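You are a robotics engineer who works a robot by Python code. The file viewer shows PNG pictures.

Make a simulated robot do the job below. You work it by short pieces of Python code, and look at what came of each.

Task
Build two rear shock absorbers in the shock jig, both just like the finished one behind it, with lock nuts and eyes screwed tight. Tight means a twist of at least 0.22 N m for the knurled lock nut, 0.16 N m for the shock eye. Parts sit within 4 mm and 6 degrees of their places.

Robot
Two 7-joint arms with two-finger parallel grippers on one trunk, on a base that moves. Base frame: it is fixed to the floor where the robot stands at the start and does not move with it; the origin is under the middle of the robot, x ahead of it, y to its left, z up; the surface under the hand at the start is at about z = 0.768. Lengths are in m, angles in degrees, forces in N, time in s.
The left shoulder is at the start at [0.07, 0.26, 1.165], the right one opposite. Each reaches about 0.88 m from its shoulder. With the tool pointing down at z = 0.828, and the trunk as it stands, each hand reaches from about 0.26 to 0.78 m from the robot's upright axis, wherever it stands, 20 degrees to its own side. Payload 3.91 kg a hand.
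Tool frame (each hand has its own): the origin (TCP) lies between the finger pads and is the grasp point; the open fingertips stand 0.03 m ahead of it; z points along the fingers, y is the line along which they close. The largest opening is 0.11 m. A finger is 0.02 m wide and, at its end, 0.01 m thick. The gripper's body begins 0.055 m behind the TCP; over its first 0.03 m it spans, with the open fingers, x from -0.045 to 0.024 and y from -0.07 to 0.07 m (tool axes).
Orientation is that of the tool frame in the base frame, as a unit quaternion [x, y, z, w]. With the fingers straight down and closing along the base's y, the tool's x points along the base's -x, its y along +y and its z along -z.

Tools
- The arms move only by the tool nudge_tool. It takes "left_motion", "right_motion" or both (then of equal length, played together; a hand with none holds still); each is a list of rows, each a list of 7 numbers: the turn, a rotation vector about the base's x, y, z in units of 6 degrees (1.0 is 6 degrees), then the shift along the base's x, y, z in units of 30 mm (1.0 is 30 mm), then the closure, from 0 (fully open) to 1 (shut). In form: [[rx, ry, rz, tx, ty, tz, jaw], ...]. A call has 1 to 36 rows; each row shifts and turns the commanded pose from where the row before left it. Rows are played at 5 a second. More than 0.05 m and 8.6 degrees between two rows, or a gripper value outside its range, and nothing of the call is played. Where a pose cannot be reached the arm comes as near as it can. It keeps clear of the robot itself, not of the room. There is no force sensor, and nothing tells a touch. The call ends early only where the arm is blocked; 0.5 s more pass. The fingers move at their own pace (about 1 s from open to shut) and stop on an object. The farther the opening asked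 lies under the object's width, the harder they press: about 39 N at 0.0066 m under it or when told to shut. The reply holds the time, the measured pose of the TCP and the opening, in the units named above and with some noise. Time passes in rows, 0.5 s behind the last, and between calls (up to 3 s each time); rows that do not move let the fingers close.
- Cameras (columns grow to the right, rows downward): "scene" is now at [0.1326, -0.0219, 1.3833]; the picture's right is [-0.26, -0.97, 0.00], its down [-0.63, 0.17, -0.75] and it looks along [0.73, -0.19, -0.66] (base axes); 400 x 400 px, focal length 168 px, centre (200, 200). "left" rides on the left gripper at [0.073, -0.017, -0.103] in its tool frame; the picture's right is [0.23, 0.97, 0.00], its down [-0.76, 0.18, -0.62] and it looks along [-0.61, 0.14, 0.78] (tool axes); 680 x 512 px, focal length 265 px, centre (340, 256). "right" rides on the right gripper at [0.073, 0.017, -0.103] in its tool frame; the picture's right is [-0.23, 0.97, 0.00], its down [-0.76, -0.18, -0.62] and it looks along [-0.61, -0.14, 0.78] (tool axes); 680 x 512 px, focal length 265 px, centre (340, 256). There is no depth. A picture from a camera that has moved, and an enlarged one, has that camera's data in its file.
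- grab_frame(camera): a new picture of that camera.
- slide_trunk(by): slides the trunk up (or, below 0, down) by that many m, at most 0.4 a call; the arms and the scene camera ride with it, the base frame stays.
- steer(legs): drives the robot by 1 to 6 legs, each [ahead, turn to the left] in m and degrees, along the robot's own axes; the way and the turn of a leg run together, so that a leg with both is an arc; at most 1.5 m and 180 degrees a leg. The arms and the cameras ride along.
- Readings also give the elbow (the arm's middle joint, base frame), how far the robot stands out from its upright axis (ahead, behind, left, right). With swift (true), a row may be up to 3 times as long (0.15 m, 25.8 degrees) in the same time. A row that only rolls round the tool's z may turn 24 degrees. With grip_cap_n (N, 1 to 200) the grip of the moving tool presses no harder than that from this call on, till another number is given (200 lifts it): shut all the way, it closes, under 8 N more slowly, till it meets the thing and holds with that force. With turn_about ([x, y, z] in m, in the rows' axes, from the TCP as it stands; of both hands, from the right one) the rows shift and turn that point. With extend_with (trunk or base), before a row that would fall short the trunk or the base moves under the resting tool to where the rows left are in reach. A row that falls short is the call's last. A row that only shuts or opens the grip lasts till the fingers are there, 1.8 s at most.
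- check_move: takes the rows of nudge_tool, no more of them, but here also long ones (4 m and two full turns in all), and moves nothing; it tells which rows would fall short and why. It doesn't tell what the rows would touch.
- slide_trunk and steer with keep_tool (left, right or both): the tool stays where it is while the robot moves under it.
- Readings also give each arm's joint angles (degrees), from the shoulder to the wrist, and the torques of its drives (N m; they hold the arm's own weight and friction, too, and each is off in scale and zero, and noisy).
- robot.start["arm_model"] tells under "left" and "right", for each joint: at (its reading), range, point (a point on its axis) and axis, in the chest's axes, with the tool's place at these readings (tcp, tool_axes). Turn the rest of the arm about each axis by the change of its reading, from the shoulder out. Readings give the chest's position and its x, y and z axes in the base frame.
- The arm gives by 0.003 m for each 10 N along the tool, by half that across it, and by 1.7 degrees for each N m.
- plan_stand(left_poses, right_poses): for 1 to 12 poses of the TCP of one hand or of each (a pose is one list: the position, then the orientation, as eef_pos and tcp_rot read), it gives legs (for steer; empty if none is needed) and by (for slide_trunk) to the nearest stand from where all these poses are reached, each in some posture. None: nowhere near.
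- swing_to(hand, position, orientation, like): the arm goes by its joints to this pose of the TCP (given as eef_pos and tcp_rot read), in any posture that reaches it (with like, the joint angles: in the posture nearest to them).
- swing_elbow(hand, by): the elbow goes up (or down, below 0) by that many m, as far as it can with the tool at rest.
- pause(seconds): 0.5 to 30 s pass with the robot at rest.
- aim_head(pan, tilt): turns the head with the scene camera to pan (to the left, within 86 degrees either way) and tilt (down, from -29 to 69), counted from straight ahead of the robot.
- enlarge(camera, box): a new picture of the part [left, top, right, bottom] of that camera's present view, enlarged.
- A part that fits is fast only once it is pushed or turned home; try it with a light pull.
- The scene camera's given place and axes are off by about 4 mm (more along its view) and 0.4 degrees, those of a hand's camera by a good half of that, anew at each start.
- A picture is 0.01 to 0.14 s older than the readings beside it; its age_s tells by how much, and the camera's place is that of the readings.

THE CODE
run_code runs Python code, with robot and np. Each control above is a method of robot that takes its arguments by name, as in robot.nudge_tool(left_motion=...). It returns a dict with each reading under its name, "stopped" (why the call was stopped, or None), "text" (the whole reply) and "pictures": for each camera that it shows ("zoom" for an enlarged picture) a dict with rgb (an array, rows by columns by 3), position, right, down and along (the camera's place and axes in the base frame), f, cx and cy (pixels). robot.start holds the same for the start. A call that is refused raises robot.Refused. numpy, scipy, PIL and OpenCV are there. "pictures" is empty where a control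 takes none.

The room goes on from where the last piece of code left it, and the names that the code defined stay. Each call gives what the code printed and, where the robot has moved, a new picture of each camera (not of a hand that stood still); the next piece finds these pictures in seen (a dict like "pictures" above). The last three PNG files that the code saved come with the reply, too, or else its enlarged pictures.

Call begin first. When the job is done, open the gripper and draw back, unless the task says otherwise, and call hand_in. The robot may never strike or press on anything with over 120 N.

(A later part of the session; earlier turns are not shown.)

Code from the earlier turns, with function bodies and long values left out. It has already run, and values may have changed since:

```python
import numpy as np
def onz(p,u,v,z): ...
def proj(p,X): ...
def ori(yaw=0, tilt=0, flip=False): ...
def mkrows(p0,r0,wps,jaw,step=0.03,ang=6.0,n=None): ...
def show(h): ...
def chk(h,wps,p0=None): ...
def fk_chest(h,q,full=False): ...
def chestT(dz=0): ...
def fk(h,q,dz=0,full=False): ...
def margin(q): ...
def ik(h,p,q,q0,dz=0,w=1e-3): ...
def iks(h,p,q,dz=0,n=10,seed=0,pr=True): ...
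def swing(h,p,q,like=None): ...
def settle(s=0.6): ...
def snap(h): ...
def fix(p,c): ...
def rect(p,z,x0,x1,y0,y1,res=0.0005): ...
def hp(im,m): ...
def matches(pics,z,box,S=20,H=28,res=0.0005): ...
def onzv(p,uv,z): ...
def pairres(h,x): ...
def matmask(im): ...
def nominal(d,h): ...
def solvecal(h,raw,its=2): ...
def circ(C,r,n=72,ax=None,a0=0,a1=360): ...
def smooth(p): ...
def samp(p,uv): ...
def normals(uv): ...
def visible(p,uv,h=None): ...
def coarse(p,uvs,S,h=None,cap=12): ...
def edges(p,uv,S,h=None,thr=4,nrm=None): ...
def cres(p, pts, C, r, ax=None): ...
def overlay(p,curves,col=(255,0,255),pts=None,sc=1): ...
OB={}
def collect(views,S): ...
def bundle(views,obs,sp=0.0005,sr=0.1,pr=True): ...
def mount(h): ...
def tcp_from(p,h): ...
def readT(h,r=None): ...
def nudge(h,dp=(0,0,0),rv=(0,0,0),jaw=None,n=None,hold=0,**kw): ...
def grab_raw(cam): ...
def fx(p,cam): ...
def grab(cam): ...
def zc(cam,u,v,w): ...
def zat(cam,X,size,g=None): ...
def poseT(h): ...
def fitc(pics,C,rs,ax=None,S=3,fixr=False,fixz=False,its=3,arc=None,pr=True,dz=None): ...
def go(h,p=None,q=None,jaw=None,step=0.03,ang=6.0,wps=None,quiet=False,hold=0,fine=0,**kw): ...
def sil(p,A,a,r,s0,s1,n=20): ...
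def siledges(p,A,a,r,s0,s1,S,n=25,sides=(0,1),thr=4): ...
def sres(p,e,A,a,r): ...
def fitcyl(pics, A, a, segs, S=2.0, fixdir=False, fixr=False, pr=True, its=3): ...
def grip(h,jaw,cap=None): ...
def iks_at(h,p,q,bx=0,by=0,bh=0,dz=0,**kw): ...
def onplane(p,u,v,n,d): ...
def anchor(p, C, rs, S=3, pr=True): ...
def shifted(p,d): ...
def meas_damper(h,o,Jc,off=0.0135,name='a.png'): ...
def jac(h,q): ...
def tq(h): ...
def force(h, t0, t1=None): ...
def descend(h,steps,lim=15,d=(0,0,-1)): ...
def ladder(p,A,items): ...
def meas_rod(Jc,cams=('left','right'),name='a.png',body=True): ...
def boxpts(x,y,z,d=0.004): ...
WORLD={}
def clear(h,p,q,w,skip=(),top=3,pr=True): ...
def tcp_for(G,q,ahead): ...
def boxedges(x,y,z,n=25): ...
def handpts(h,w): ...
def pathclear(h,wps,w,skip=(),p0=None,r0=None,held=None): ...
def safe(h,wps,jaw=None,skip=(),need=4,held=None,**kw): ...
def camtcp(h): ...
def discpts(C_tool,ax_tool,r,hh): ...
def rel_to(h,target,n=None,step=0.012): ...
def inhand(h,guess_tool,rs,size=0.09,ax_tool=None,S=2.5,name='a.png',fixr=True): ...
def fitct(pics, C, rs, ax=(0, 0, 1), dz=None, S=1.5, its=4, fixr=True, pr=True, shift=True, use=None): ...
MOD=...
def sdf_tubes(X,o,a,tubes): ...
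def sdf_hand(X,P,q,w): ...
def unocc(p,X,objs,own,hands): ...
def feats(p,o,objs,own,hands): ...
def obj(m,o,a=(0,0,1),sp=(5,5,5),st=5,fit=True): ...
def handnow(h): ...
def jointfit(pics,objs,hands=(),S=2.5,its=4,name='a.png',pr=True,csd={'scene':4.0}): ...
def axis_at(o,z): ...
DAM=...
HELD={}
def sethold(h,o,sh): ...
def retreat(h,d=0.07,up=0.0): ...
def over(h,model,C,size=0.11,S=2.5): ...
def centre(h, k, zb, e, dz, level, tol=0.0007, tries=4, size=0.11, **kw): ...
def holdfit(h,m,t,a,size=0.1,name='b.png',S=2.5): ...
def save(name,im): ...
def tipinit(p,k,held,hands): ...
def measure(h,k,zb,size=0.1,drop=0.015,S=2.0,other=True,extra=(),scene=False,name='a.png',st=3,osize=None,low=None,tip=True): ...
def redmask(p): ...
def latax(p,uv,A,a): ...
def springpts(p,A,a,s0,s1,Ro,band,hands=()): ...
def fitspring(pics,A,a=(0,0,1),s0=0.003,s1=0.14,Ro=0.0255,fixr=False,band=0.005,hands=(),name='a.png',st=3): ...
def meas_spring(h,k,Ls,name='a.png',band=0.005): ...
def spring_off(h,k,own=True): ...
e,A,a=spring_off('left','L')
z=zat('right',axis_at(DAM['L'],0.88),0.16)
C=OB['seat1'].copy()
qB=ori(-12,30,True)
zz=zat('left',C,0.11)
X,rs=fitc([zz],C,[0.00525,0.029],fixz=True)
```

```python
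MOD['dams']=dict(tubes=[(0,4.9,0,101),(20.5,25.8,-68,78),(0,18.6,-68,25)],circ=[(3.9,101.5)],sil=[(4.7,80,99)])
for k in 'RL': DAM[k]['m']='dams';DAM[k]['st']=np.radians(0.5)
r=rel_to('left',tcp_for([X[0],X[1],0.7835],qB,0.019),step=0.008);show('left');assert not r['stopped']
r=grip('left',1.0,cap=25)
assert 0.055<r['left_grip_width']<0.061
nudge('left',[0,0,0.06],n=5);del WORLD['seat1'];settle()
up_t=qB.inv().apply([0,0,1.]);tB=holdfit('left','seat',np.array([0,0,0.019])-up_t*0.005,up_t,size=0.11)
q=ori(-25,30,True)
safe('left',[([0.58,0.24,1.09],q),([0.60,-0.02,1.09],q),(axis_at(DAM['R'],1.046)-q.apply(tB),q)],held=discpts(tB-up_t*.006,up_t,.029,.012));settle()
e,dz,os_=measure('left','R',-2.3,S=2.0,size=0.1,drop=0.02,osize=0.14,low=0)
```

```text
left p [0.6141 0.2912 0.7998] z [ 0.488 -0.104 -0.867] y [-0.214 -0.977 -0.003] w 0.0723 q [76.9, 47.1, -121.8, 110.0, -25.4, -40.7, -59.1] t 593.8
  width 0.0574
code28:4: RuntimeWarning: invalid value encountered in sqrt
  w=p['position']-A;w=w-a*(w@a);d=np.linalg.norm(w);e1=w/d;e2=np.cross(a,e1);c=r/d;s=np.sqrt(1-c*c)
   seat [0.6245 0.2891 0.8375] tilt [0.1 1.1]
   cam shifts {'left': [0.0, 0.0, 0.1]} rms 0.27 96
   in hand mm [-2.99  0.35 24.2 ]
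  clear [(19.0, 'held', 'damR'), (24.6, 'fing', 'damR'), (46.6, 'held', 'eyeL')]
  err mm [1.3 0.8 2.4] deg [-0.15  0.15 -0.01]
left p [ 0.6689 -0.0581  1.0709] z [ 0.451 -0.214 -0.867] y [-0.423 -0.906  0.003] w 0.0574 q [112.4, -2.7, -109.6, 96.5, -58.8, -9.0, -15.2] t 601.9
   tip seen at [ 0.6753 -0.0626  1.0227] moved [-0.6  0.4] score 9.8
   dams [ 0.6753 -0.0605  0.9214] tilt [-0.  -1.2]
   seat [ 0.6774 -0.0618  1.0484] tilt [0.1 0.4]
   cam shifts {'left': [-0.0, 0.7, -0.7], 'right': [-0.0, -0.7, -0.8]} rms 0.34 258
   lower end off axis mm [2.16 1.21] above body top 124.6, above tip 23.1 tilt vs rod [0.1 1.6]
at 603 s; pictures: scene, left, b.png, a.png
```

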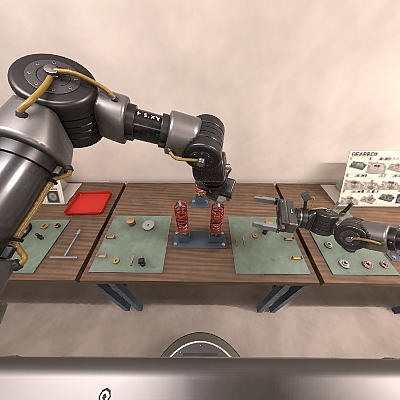

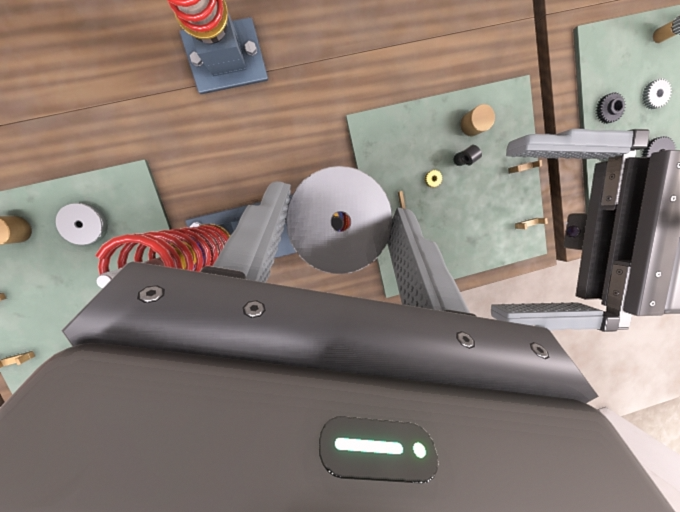

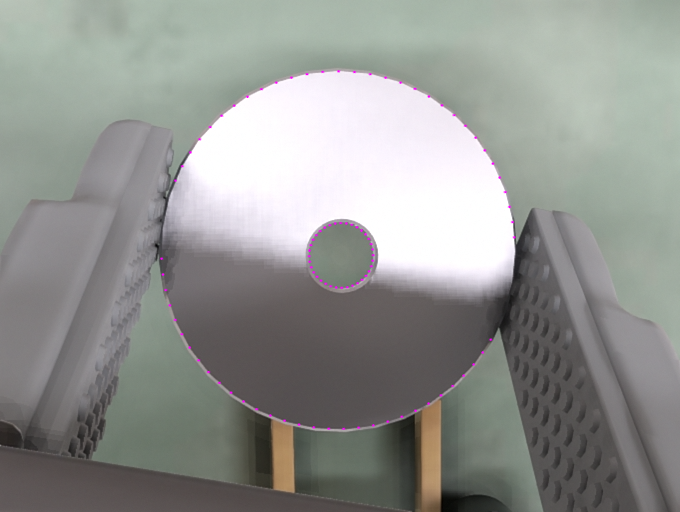

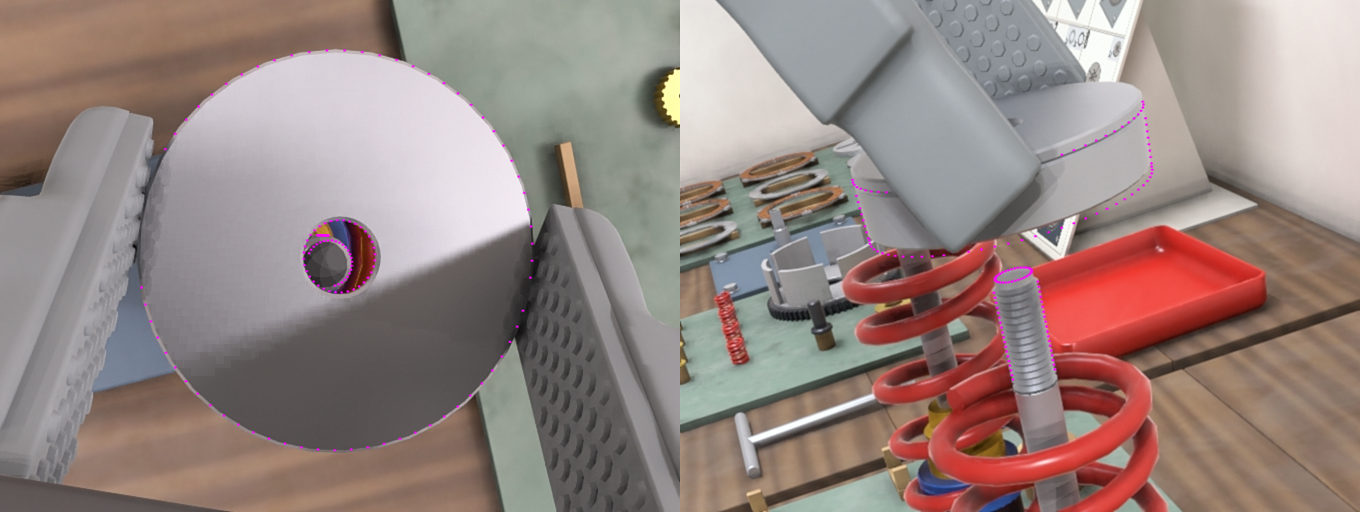

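```python
settle(); show('left'); show('right')
MOD['seat']=dict(tubes=[(5.25,29.1,-2.3,0),(26.4,29.1,-12,-2.3)],circ=[(5.3,-0.5),(29.1,-0.5),(29.1,-2.3),(29.1,-12)],sil=[])
HELD['left']['t']=HELD['left']['t']+HELD['left']['a']*0.0018
e,dz,os_=measure('left','R',-2.3,S=1.0,size=0.1,drop=0.02,osize=0.14,low=0,name='b.png')
e,dz,ok=centre('left','R',-2.3,e,dz,0.1015+0.004,tol=0.0006,size=0.1,drop=0.02,osize=0.14,S=1.5,low=0)
```

```text
left p [ 0.6687 -0.0579  1.0704] z [ 0.452 -0.212 -0.867] y [-0.421 -0.907  0.002] w 0.0574 q [112.4, -2.7, -109.6, 96.5, -58.9, -8.9, -15.2] t 603.1
right p [ 0.6305 -0.21    1.0192] z [ 0.242  0.97  -0.03 ] y [ 0.97  -0.242 -0.002] w 0.11 q [72.7, 60.7, -110.8, 103.0, 20.3, 34.3, -110.4] t 603.1
   tip seen at [ 0.6749 -0.0616  1.0227] moved [-0.4  1. ] score 9.1
   dams [ 0.6752 -0.0604  0.9204] tilt [-0.2 -0.9]
   seat [ 0.6773 -0.0609  1.0505] tilt [ 0.  -0.1]
   cam shifts {'left': [0.3, 0.6, 2.0], 'right': [-0.4, -0.5, -0.1]} rms 0.35 276
   lower end off axis mm [2.43 1.48] above body top 127.8, above tip 26.3 tilt vs rod [0.2 0.8]
   tip seen at [ 0.6753 -0.0636  1.0227] moved [ 0.4 -1.6] score 8.9
   dams [ 0.6751 -0.0609  0.921 ] tilt [ 0.1 -1.5]
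   seat [ 0.6744 -0.0654  1.0257] tilt [-1.5 -0.2]
   cam shifts {'left': [-0.1, 0.1, 0.3], 'right': [0.1, -0.2, -0.4]} rms 0.29 181
   lower end off axis mm [-0.73 -1.87] above body top 102.3, above tip 0.8 tilt vs rod [-1.6  1.3]
   tip seen at [ 0.6728 -0.0633  1.0227] moved [-2.4  0.2] score 6.7
   dams [ 0.6733 -0.0607  0.921 ] tilt [-0.6 -1.4]
   seat [ 0.6749 -0.0625  1.0288] tilt [-0.3 -0.2]
   cam shifts {'left': [-0.0, 0.8, 0.6], 'right': [0.1, -0.9, -0.6]} rms 0.33 239
   lower end off axis mm [2.65 0.82] above body top 105.5, above tip 4.0 tilt vs rod [0.3 1.2]
   tip seen at [ 0.6703 -0.0644  1.0227] moved [-2.  -1.2] score 6.6
   dams [ 0.6719 -0.0606  0.921 ] tilt [-1.3 -1.6]
   seat [ 0.6719 -0.0638  1.0279] tilt [-1.3  0.3]
   cam shifts {'left': [-0.5, 0.3, 0.3], 'right': [0.6, -0.5, -0.3]} rms 0.32 189
   lower end off axis mm [ 2.44 -0.27] above body top 104.6, above tip 3.1 tilt vs rod [0.  1.9]
   tip seen at [ 0.6682 -0.0642  1.0227] moved [-1.4 -0.8] score 7.0
   dams [ 0.6708 -0.0607  0.921 ] tilt [-1.9 -1.6]
   seat [ 0.6699 -0.0639  1.0292] tilt [-1.1 -0.3]
   cam shifts {'left': [-0.5, 0.3, 0.5], 'right': [0.7, -0.4, -0.5]} rms 0.33 188
   lower end off axis mm [ 2.65 -0.25] above body top 105.9, above tip 4.4 tilt vs rod [0.9 1.3]
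at 611 s; pictures: scene, left, b.png, a.png
```

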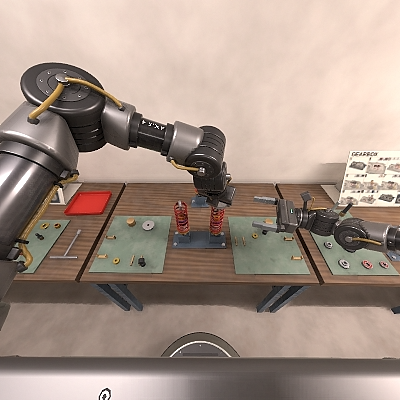

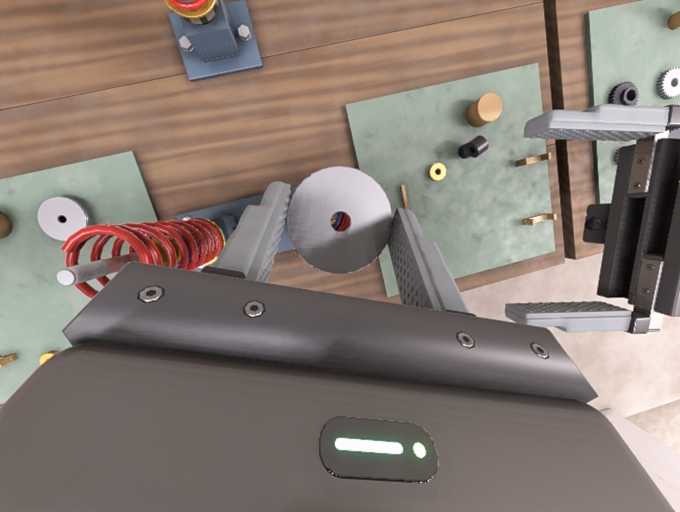

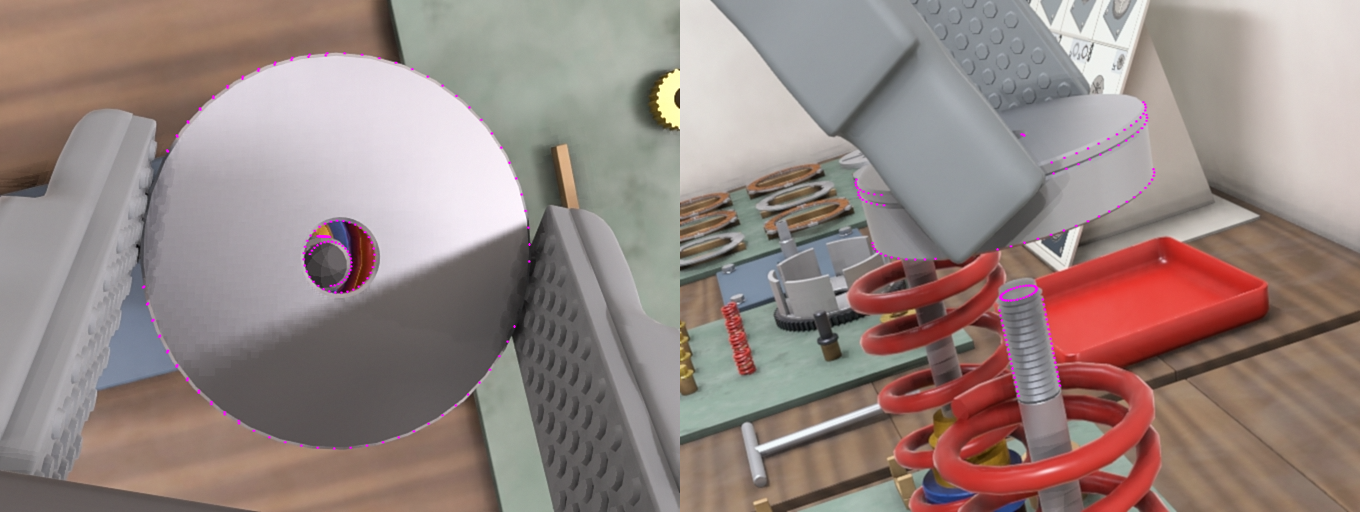

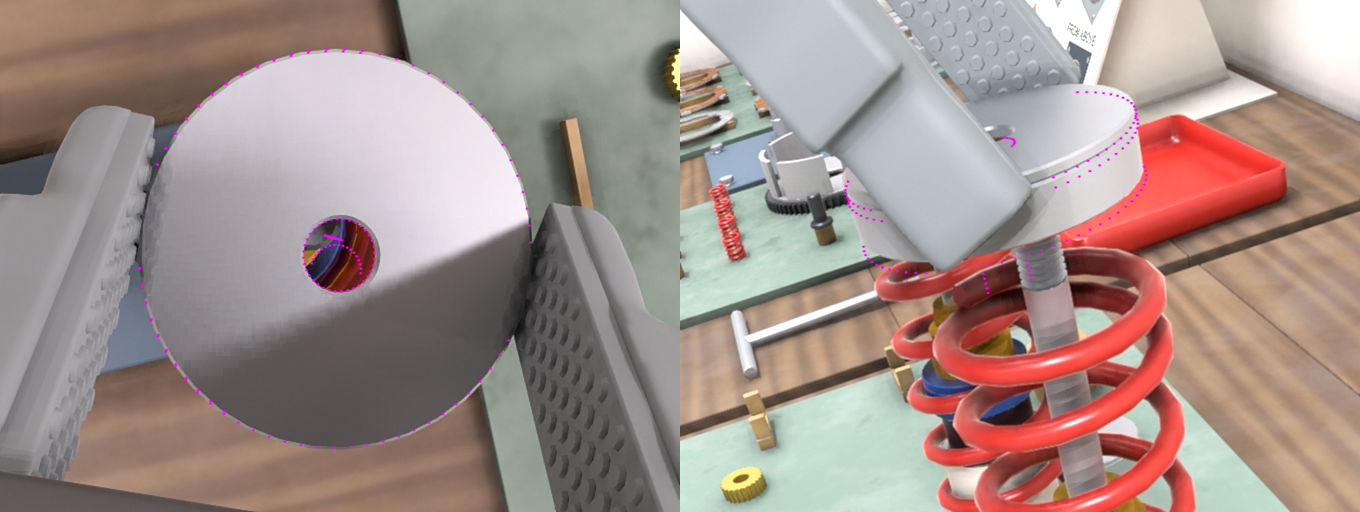

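```python
DAM['R']=obj('dams',[0.6752,-0.0604,0.9212],[0.0,-0.018,1],sp=(1.5,1.5,0.5),st=0.5)
P,q=camtcp('left');C=P+q.apply(HELD['left']['t']);T=axis_at(DAM['R'],1.0227);print(C,T)
nudge('left',[T[0]-C[0],T[1]-C[1],0.008],n=3);nudge('left',[0,0,-0.006],n=2);settle()
def holeview(h,k,size=0.04,name='a.png',rh=0.0053):
    o='left' if h=='right' else 'right';P,q=camtcp(h);C=P+q.apply(HELD[h]['t']);a=q.apply(HELD[h]['a'])
    z=zat(h,C,size);w=zat(o,C-[0,0,0.018],0.1);T=axis_at(DAM[k],1.0227)
    print('hole px',proj(z,C-a*0.0005).round(1),'tip px if centred',proj(z,[C[0],C[1],1.0227]).round(1),'part',C)
    save(name,np.hstack([z['rgb'],w['rgb']]));return z,w,C
z,w,C=holeview('left','R')
```

```text
[ 0.6704 -0.0642  1.0287] [ 0.6752 -0.0622  1.0227]
hole px [342.2 255. ] tip px if centred [333.4 252.7] part [ 0.6761 -0.061   1.0297]
at 614 s; pictures: scene, left, a.png
```

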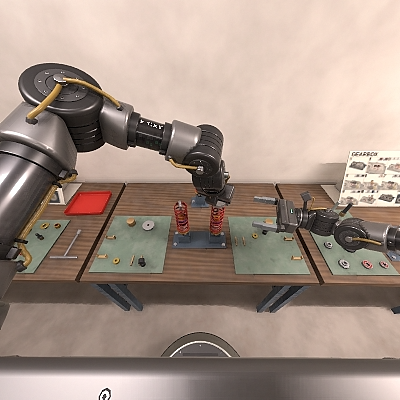

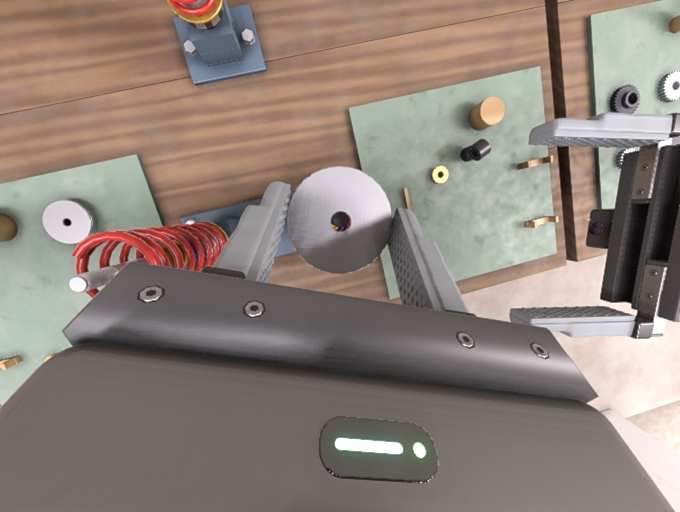

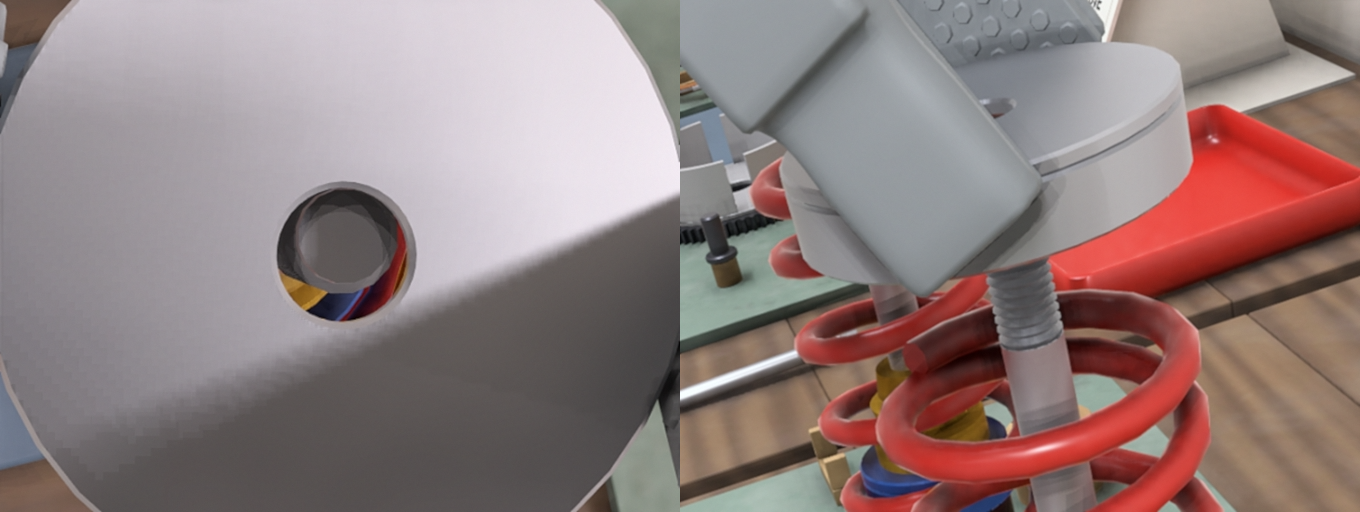

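```python
def tipcorr(z,C,uv,hole=None):
    d=onz(z,*uv,1.0227)-C
    if hole is not None: d-=onz(z,*hole,C[2]-0.0005)-C
    print('tip - hole mm',(d[:2]*1000).round(2));return d
d=tipcorr(z,C,(346,239),(343,255))
nudge('left',[d[0],d[1],0.005],n=2);nudge('left',[0,0,-0.005],n=2);settle()
z,w,C=holeview('left','R')
```

```text
tip - hole mm [ 0.87 -1.25]
hole px [342.2 255. ] tip px if centred [331.4 252.2] part [ 0.6755 -0.0624  1.0312]
at 616 s; pictures: scene, a.png
```

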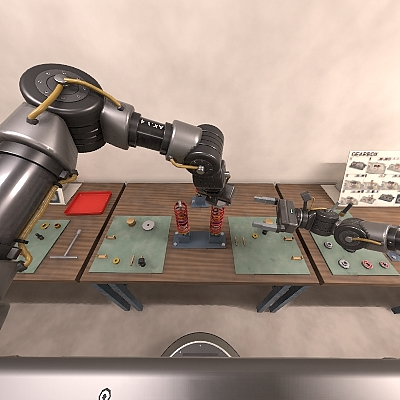

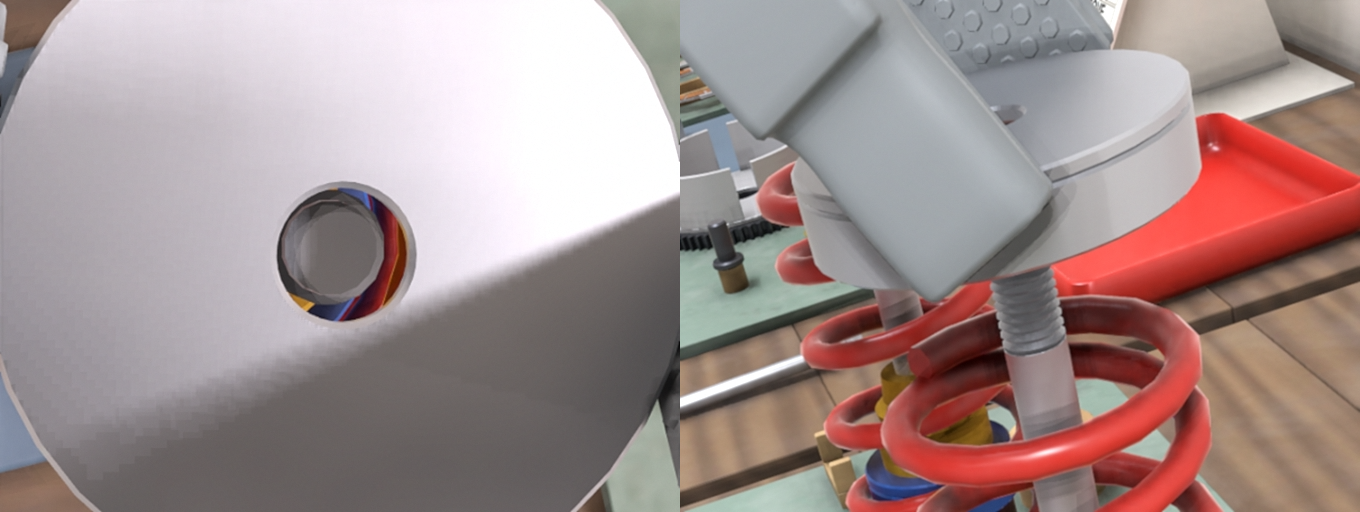

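```python
t0=tq('left');nudge('left',[0,0,-0.014],n=6);print(force('left',t0)[:3]);settle()
z,w,C=holeview('left','R',size=0.08)
s=zat('scene',C-[0,0,0.02],0.12);save('b.png',s['rgb'])
```

```text
[-1.4881  1.1269  0.6269]
hole px [339.2 255.3] tip px if centred [345.3 257. ] part [ 0.6745 -0.0613  1.0173]
at 618 s; pictures: scene, left, a.png, b.png
```

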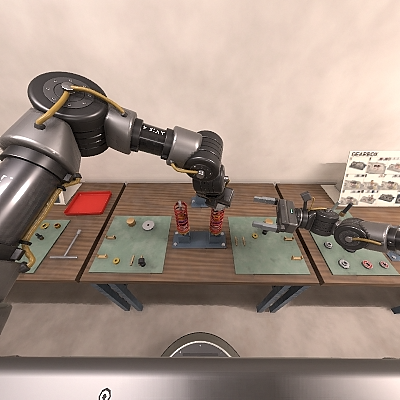

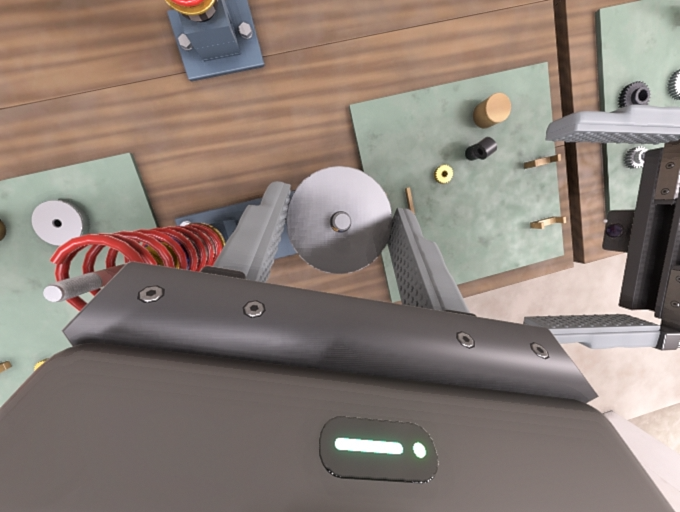

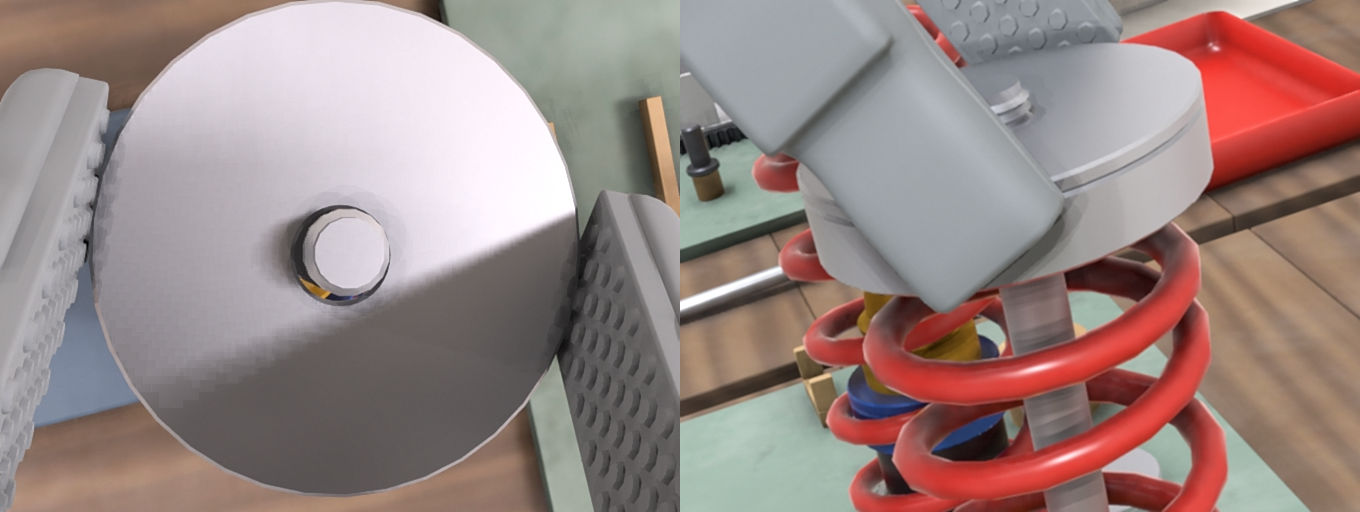

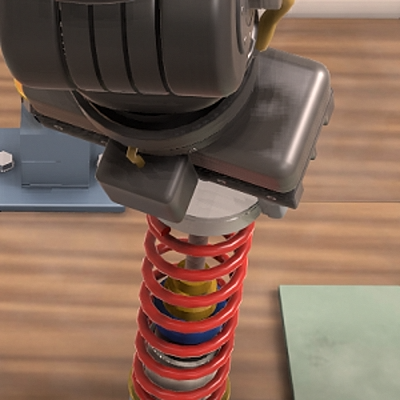

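```python
descend('left',[0.004,0.004,0.004,0.003,0.003],lim=5.5)
z,w,C=holeview('left','R',size=0.09)
```

```text
cmd 4.0 moved [-0.5 -0.7 -4.3] z 1.0348 F [0. 0. 0.] w 0.0574
 cmd 8.0 moved [ 1.1 -0.7 -9.1] z 1.0300 F [ 1.   0.1 -0.2] w 0.0574
 cmd 12.0 moved [  0.6  -1.  -13.1] z 1.0259 F [ 0.9 -0.3  0.7] w 0.0574
 cmd 15.0 moved [  0.7  -0.7 -16.1] z 1.0230 F [ 1.8 -0.4 -0.5] w 0.0574
 cmd 18.0 moved [  0.3   0.1 -18.6] z 1.0204 F [0.1 1.2 0.3] w 0.0574
hole px [339.2 255.4] tip px if centred [364.9 262. ] part [ 0.6751 -0.0611  0.9988]
at 621 s; pictures: scene, left, a.png
```

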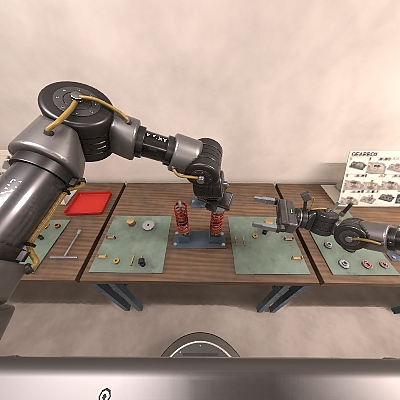

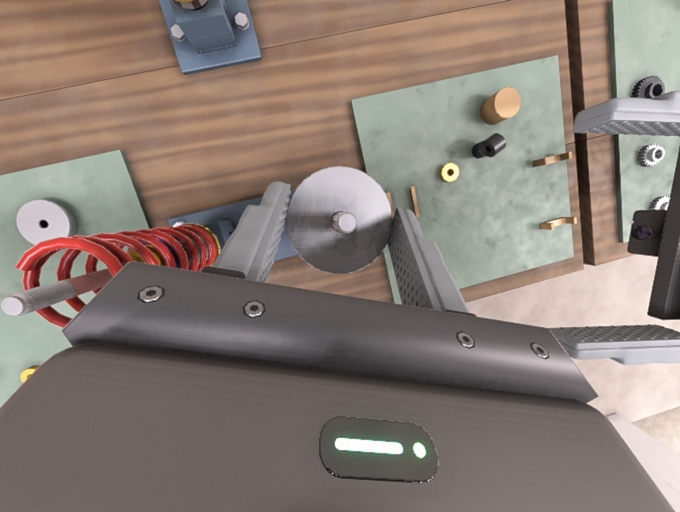

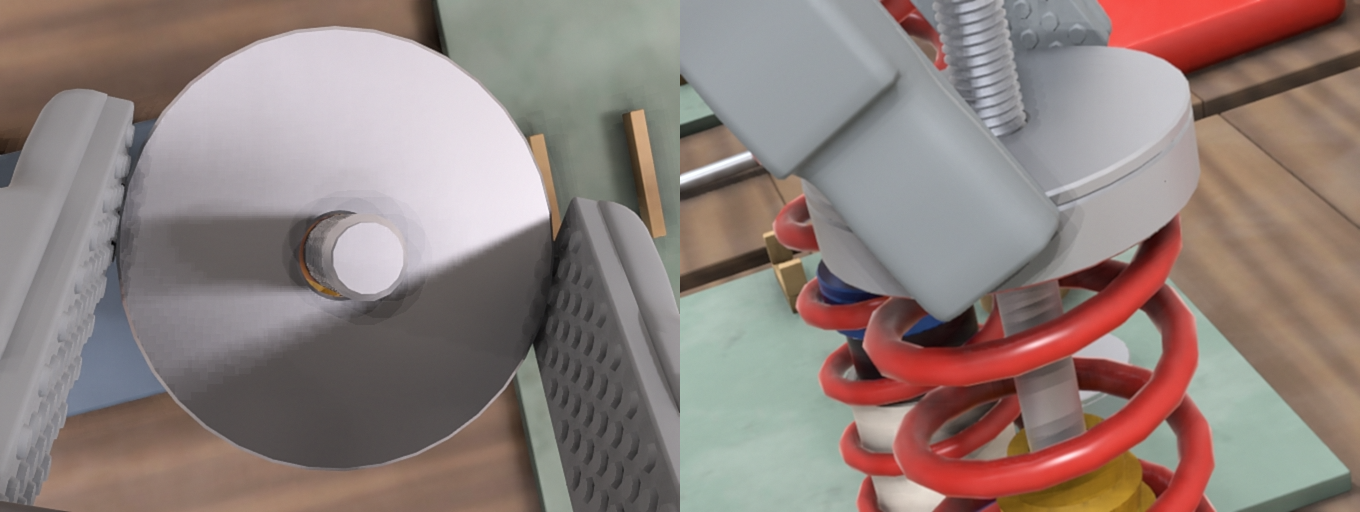

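```python
descend('left',[0.0005,0.002],lim=4)
grip('left',0.32);retreat('left',0.08);WORLD['damR'].append((.675,-.061,.0292,1.001))
C=OB['seat2'].copy();qB=ori(-20,30,True)
safe('left',[([0.60,0.0,1.11],ori(-25,30,True)),([0.63,0.24,1.09],qB),([0.71,0.275,0.95],qB),(tcp_for(C+[0,0,0.05],qB,0.019),qB)],jaw=0.34);settle()
w=zat('right',axis_at(DAM['R'],0.99),0.13)
os_,sh=jointfit([w],[DAM['R'],obj('seat',axis_at(DAM['R'],1.0005),DAM['R']['a'],sp=(1,1,3))],hands=[handnow('right')],name='b.png')
zz=zat('left',C,0.11);X,rs=fitc([zz],C,[0.00525,0.029],fixz=True)
save('a.png',overlay(zz,[circ(X,r_) for r_ in rs]))
pathclear('left',[(tcp_for([X[0],X[1],0.7835],qB,0.019),qB)],0.073,skip=['seat2'])
```

```text
cmd 0.5 moved [-0.9 -0.7 -0.5] z 1.0199 F [0. 0. 0.] w 0.0574
 cmd 2.5 moved [-0.4 -0.6 -0.3] z 1.0201 F [-1.1 -0.3 -2.3] w 0.0574
  width 0.0742
  clear [(27.3, 'fing', 'pegs'), (35.3, 'fing', 'seat2'), (65.0, 'fing', 'damL')]
  err mm [-0.3 -2.7 -0.1] deg [-0.1   0.1   0.25]
left p [0.7385 0.2694 0.8446] z [ 0.469 -0.171 -0.867] y [-0.338 -0.941  0.002] w 0.0726 q [85.2, 37.0, -120.5, 89.4, -30.1, -18.5, -63.0] t 629.2
   dams [ 0.6755 -0.0605  0.9214] tilt [-0.1 -1.1]
   seat [ 0.675  -0.061   0.9991] tilt [ 0.  -1.2]
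   cam shifts {'right': [0.0, -0.7, -0.6]} rms 0.29 218
fit [0.7465 0.2674 0.7782] [10.57 57.97] n 147 med 0.14
  clear [(15.0, 'fing', 'pegs'), (44.1, 'body', 'pegs'), (57.1, 'body', 'mat')]
at 630 s; pictures: scene, left, b.png, a.png
```

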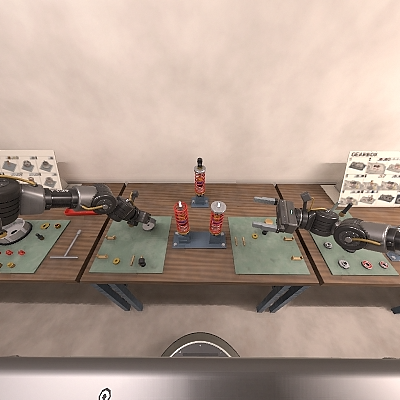

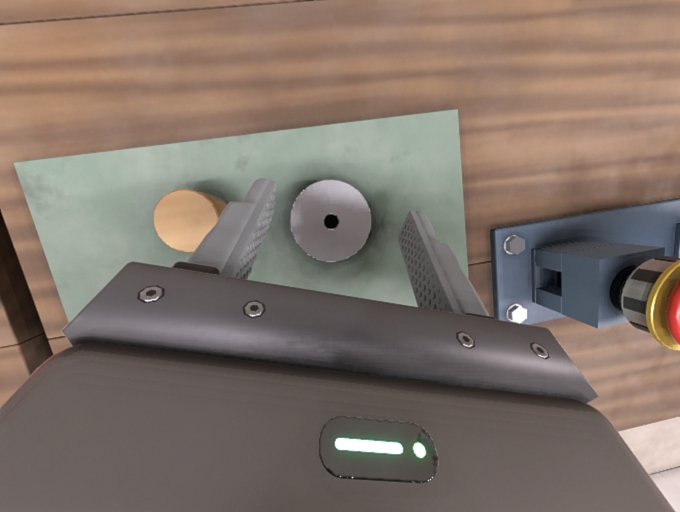

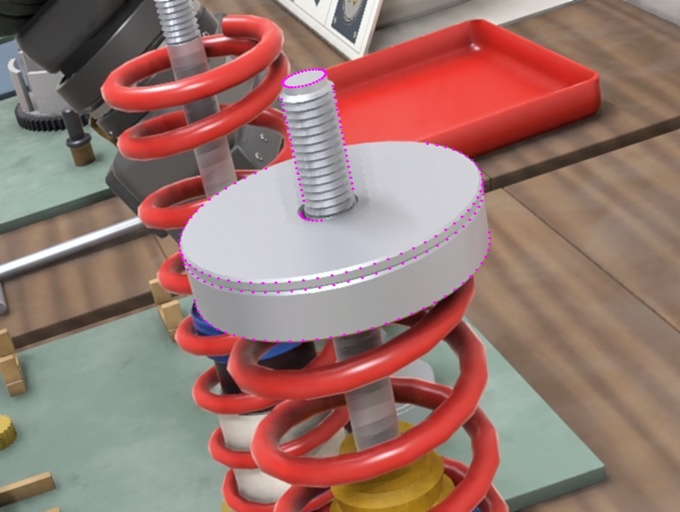

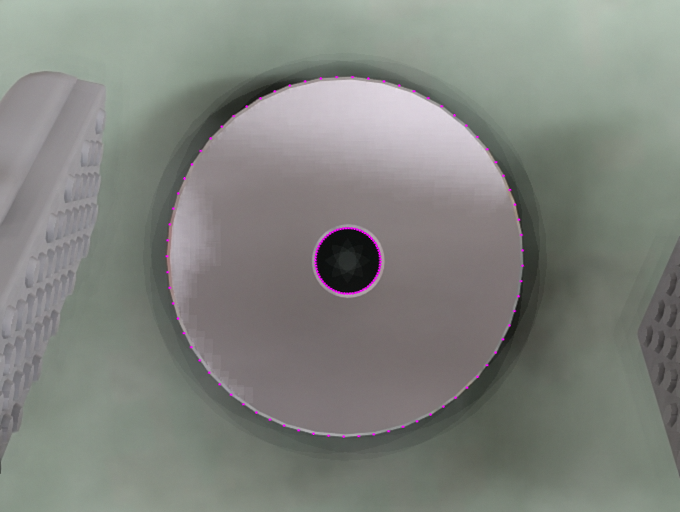

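```python
r=rel_to('left',tcp_for([X[0],X[1],0.7835],qB,0.019),step=0.008);show('left');assert not r['stopped']
r=grip('left',1.0,cap=25)
assert 0.055<r['left_grip_width']<0.061
nudge('left',[0,0,0.06],n=5);del WORLD['seat2'];settle()
up_t=qB.inv().apply([0,0,1.]);tB=holdfit('left','seat',np.array([0,0,0.019])-up_t*0.005,up_t,size=0.11)
safe('right',[([0.55,-0.14,1.02],ori(55,88,True))],quiet=True)
DAM['L']=obj('dams',[0.6757,0.0825,0.9212],[0.008,0.008,1],sp=(1.5,1.5,0.5),st=0.5)
q=ori(-40,30,True)
safe('left',[([0.70,0.25,1.09],q),(axis_at(DAM['L'],1.05)-q.apply(tB),q),(axis_at(DAM['L'],1.034)-q.apply(tB),q)],held=discpts(tB-up_t*.006,up_t,.029,.012),need=-10,step=0.02);settle()
z,w,C=holeview('left','L')
```

```text
left p [0.7397 0.2712 0.8001] z [ 0.47  -0.169 -0.867] y [-0.337 -0.941  0.   ] w 0.0726 q [80.4, 35.6, -120.9, 84.8, -25.7, -18.4, -65.9] t 631.3
  width 0.0571
   seat [0.7466 0.2692 0.8373] tilt [0.  1.1]
   cam shifts {'left': [0.0, 0.0, 0.2]} rms 0.29 128
   in hand mm [-4.31  0.4  25.57]
  clear [(77.3, 'fing', 'damR'), (201.2, 'body', 'mat'), (312.7, 'cam', 'mat')]
  clear [(17.6, 'held', 'damL'), (21.5, 'fing', 'damL'), (55.7, 'fing', 'pegs')]
  err mm [-0.4  1.6 -1.5] deg [-0.12 -0.29 -0.12]
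left p [0.6695 0.0911 1.0568] z [ 0.387 -0.324 -0.863] y [-0.644 -0.765 -0.002] w 0.0571 q [109.8, 24.6, -110.2, 112.4, -51.7, -9.9, -43.7] t 641.0
hole px [339.3 256.6] tip px if centred [325.6 253.3] part [0.6761 0.0847 1.0338]
at 642 s; pictures: scene, right, left, b.png, a.png
```

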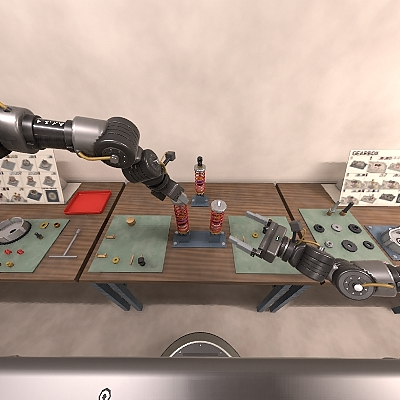

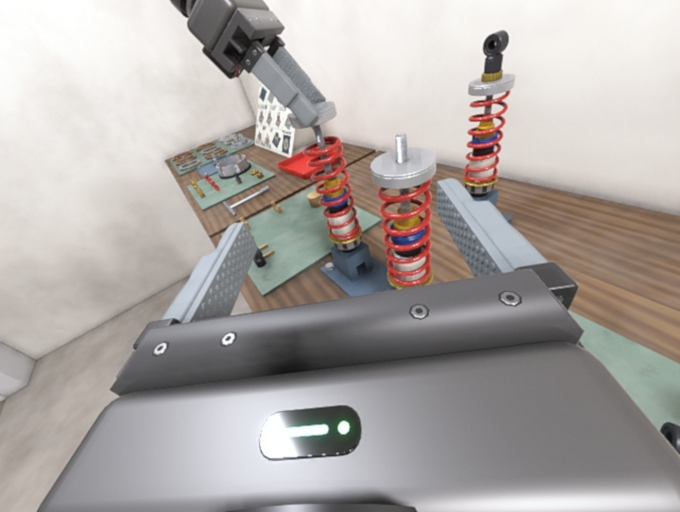

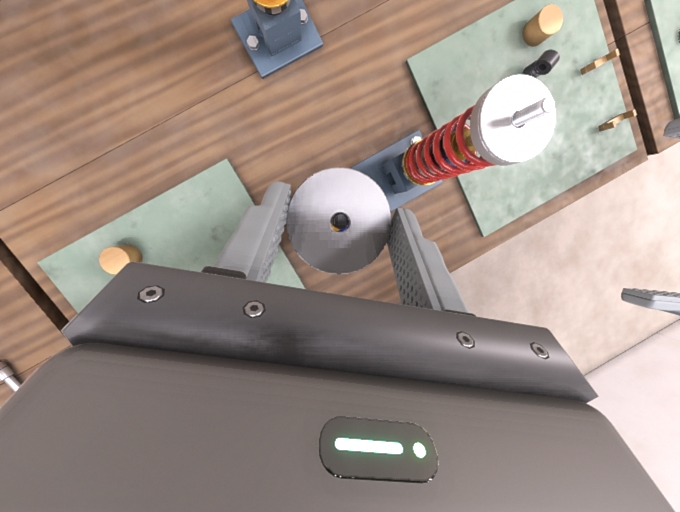

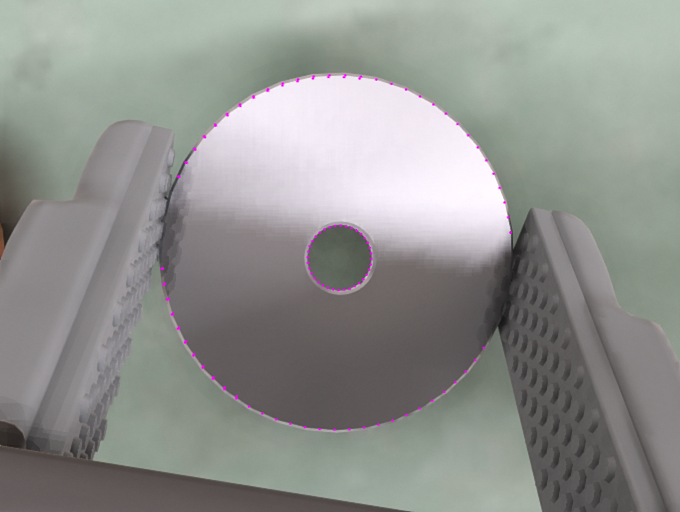

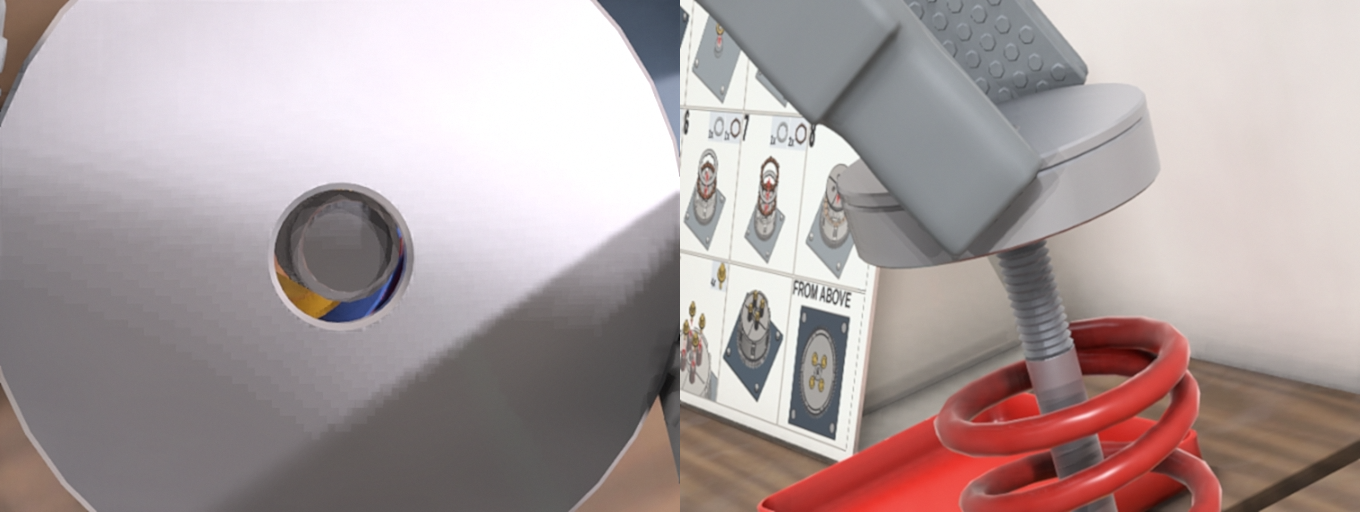

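```python
d=tipcorr(z,C,(345,248),(340,256))
print(d)
nudge('left',[d[0],d[1],0.002],n=2); nudge('left',[0,0,-0.005],n=2); settle()
z,w,C=holeview('left','L')
show('left')
```

```text
tip - hole mm [-0.45 -1.64]
[-0.0004 -0.0016 -0.0106]
hole px [339.3 256.6] tip px if centred [330.3 254.6] part [0.6756 0.0821 1.03  ]
left p [0.6693 0.0884 1.0545] z [ 0.387 -0.323 -0.864] y [-0.644 -0.765 -0.003] w 0.0571 q [109.4, 24.4, -110.2, 112.3, -51.6, -10.4, -43.7] t 643.6
at 644 s; pictures: scene, left, a.png
```

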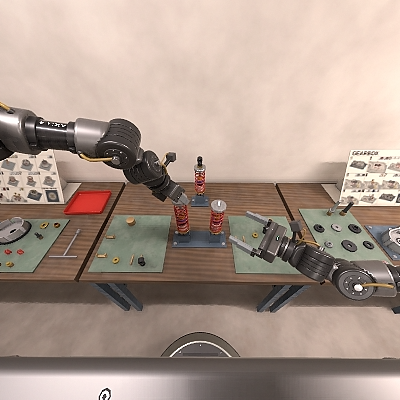

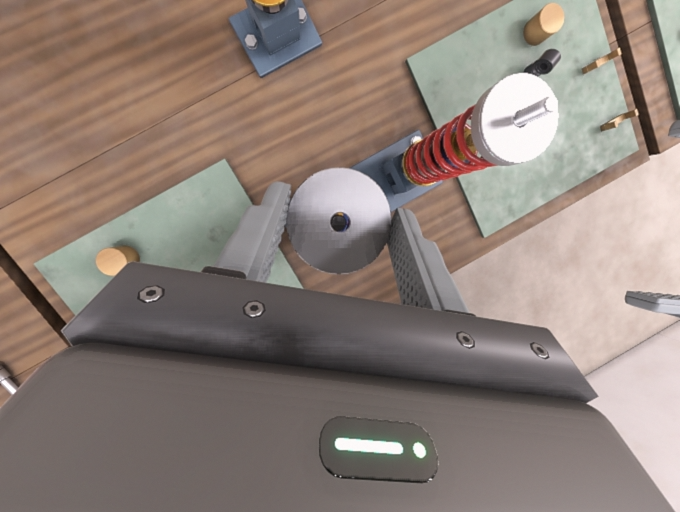

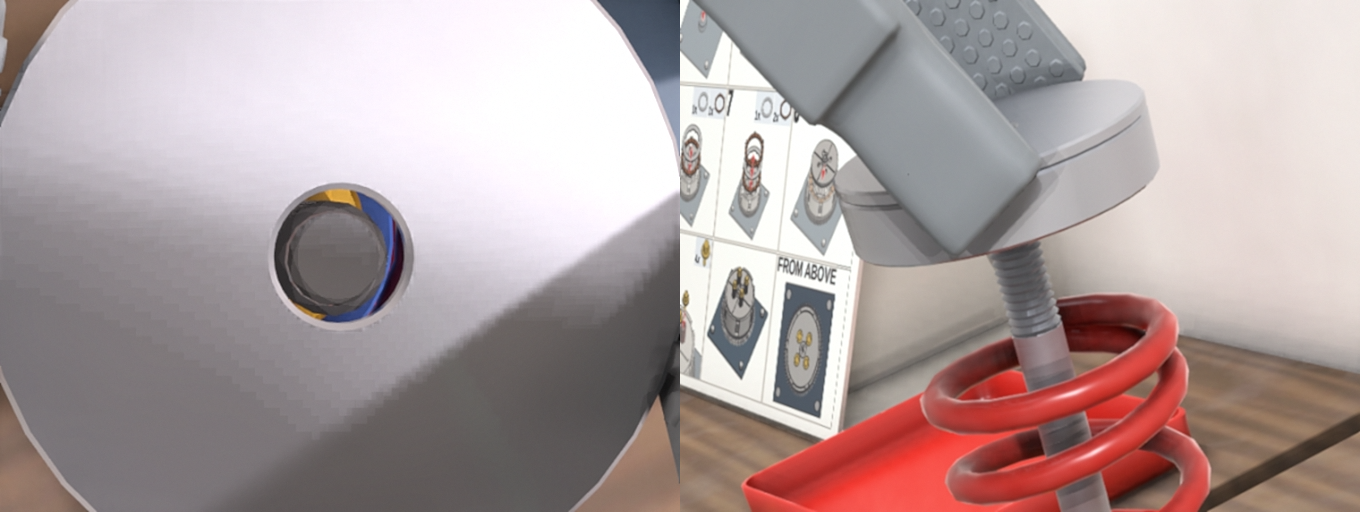

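```python
import inspect
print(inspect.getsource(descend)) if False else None
r=descend('left',[0.004,0.004,0.004,0.003],lim=5.5)
settle()
z,w,C=holeview('left','L')
show('left')
```

```text
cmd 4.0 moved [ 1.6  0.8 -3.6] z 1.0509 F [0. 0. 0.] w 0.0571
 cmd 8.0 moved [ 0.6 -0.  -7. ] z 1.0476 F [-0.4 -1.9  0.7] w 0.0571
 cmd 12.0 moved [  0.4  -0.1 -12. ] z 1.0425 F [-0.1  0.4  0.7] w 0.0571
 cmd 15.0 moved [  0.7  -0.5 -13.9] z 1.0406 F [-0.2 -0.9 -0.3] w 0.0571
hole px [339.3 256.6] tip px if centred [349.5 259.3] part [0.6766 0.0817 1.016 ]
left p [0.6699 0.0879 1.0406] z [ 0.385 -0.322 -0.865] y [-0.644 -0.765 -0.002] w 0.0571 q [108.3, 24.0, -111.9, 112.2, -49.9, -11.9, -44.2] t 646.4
at 646 s; pictures: scene, left, a.png
```

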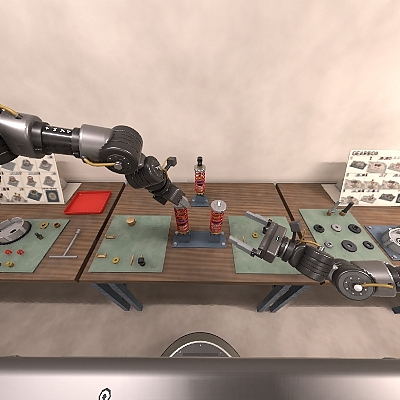

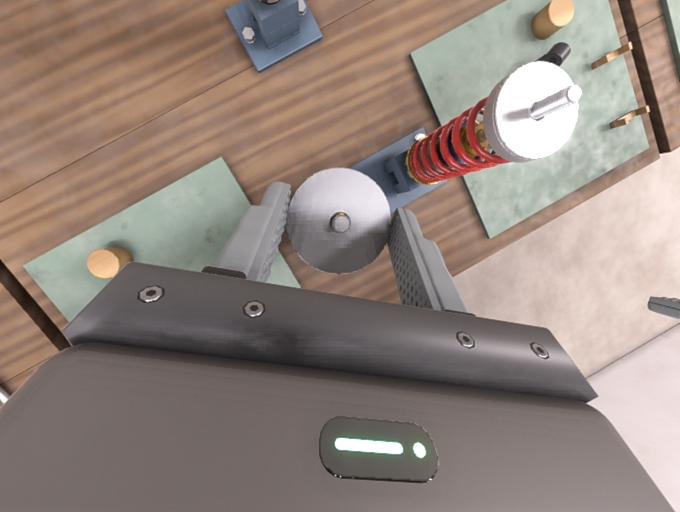

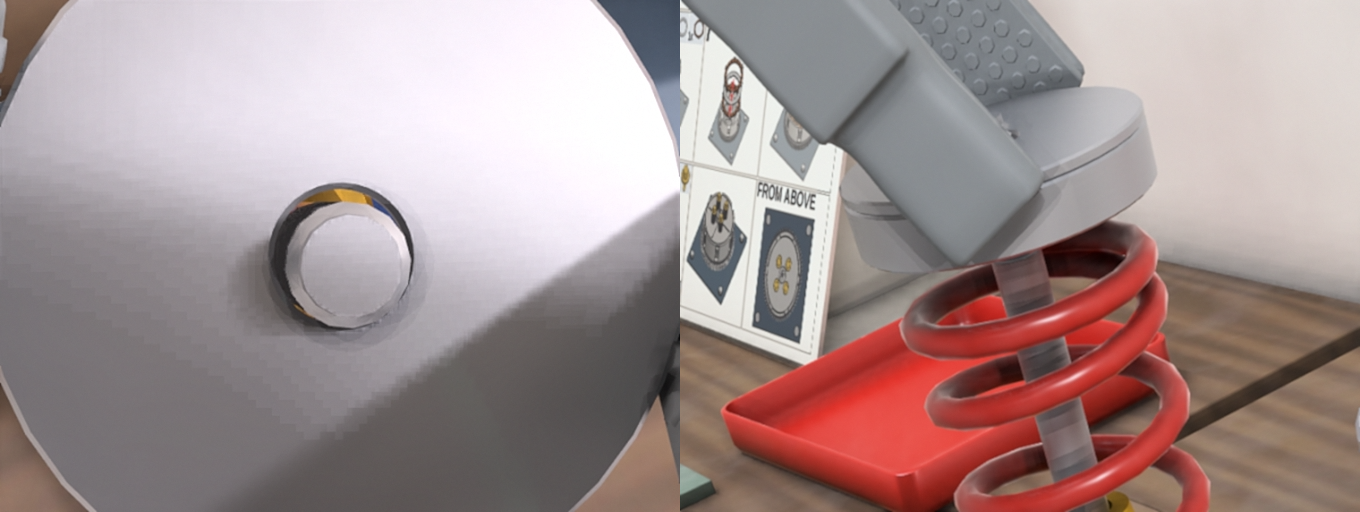

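```python
r=descend('left',[0.004,0.004,0.004,0.003,0.003],lim=5.5)
settle()
z,w,C=holeview('left','L')
show('left')
```

```text
cmd 4.0 moved [-0.5  0.9 -4.2] z 1.0365 F [0. 0. 0.] w 0.0571
 cmd 8.0 moved [-1.2  0.3 -7.7] z 1.0329 F [-0.2  0.8 -0.3] w 0.0571
 cmd 12.0 moved [  0.1   0.9 -11.3] z 1.0293 F [ 1.3 -1.4 -1.4] w 0.0571
 cmd 15.0 moved [ -0.4   1.1 -16.4] z 1.0242 F [-0.3  0.2  0.2] w 0.0571
 cmd 18.0 moved [ -0.2   0.7 -18.3] z 1.0223 F [-0.1 -0.2 -0.3] w 0.0571
hole px [339.3 256.6] tip px if centred [378.9 266.5] part [0.6764 0.0826 0.9988]
left p [0.6696 0.0885 1.0224] z [ 0.386 -0.323 -0.864] y [-0.645 -0.764 -0.002] w 0.0571 q [106.1, 23.9, -112.5, 111.6, -48.9, -13.8, -45.5] t 649.9
at 650 s; pictures: scene, left, a.png
```

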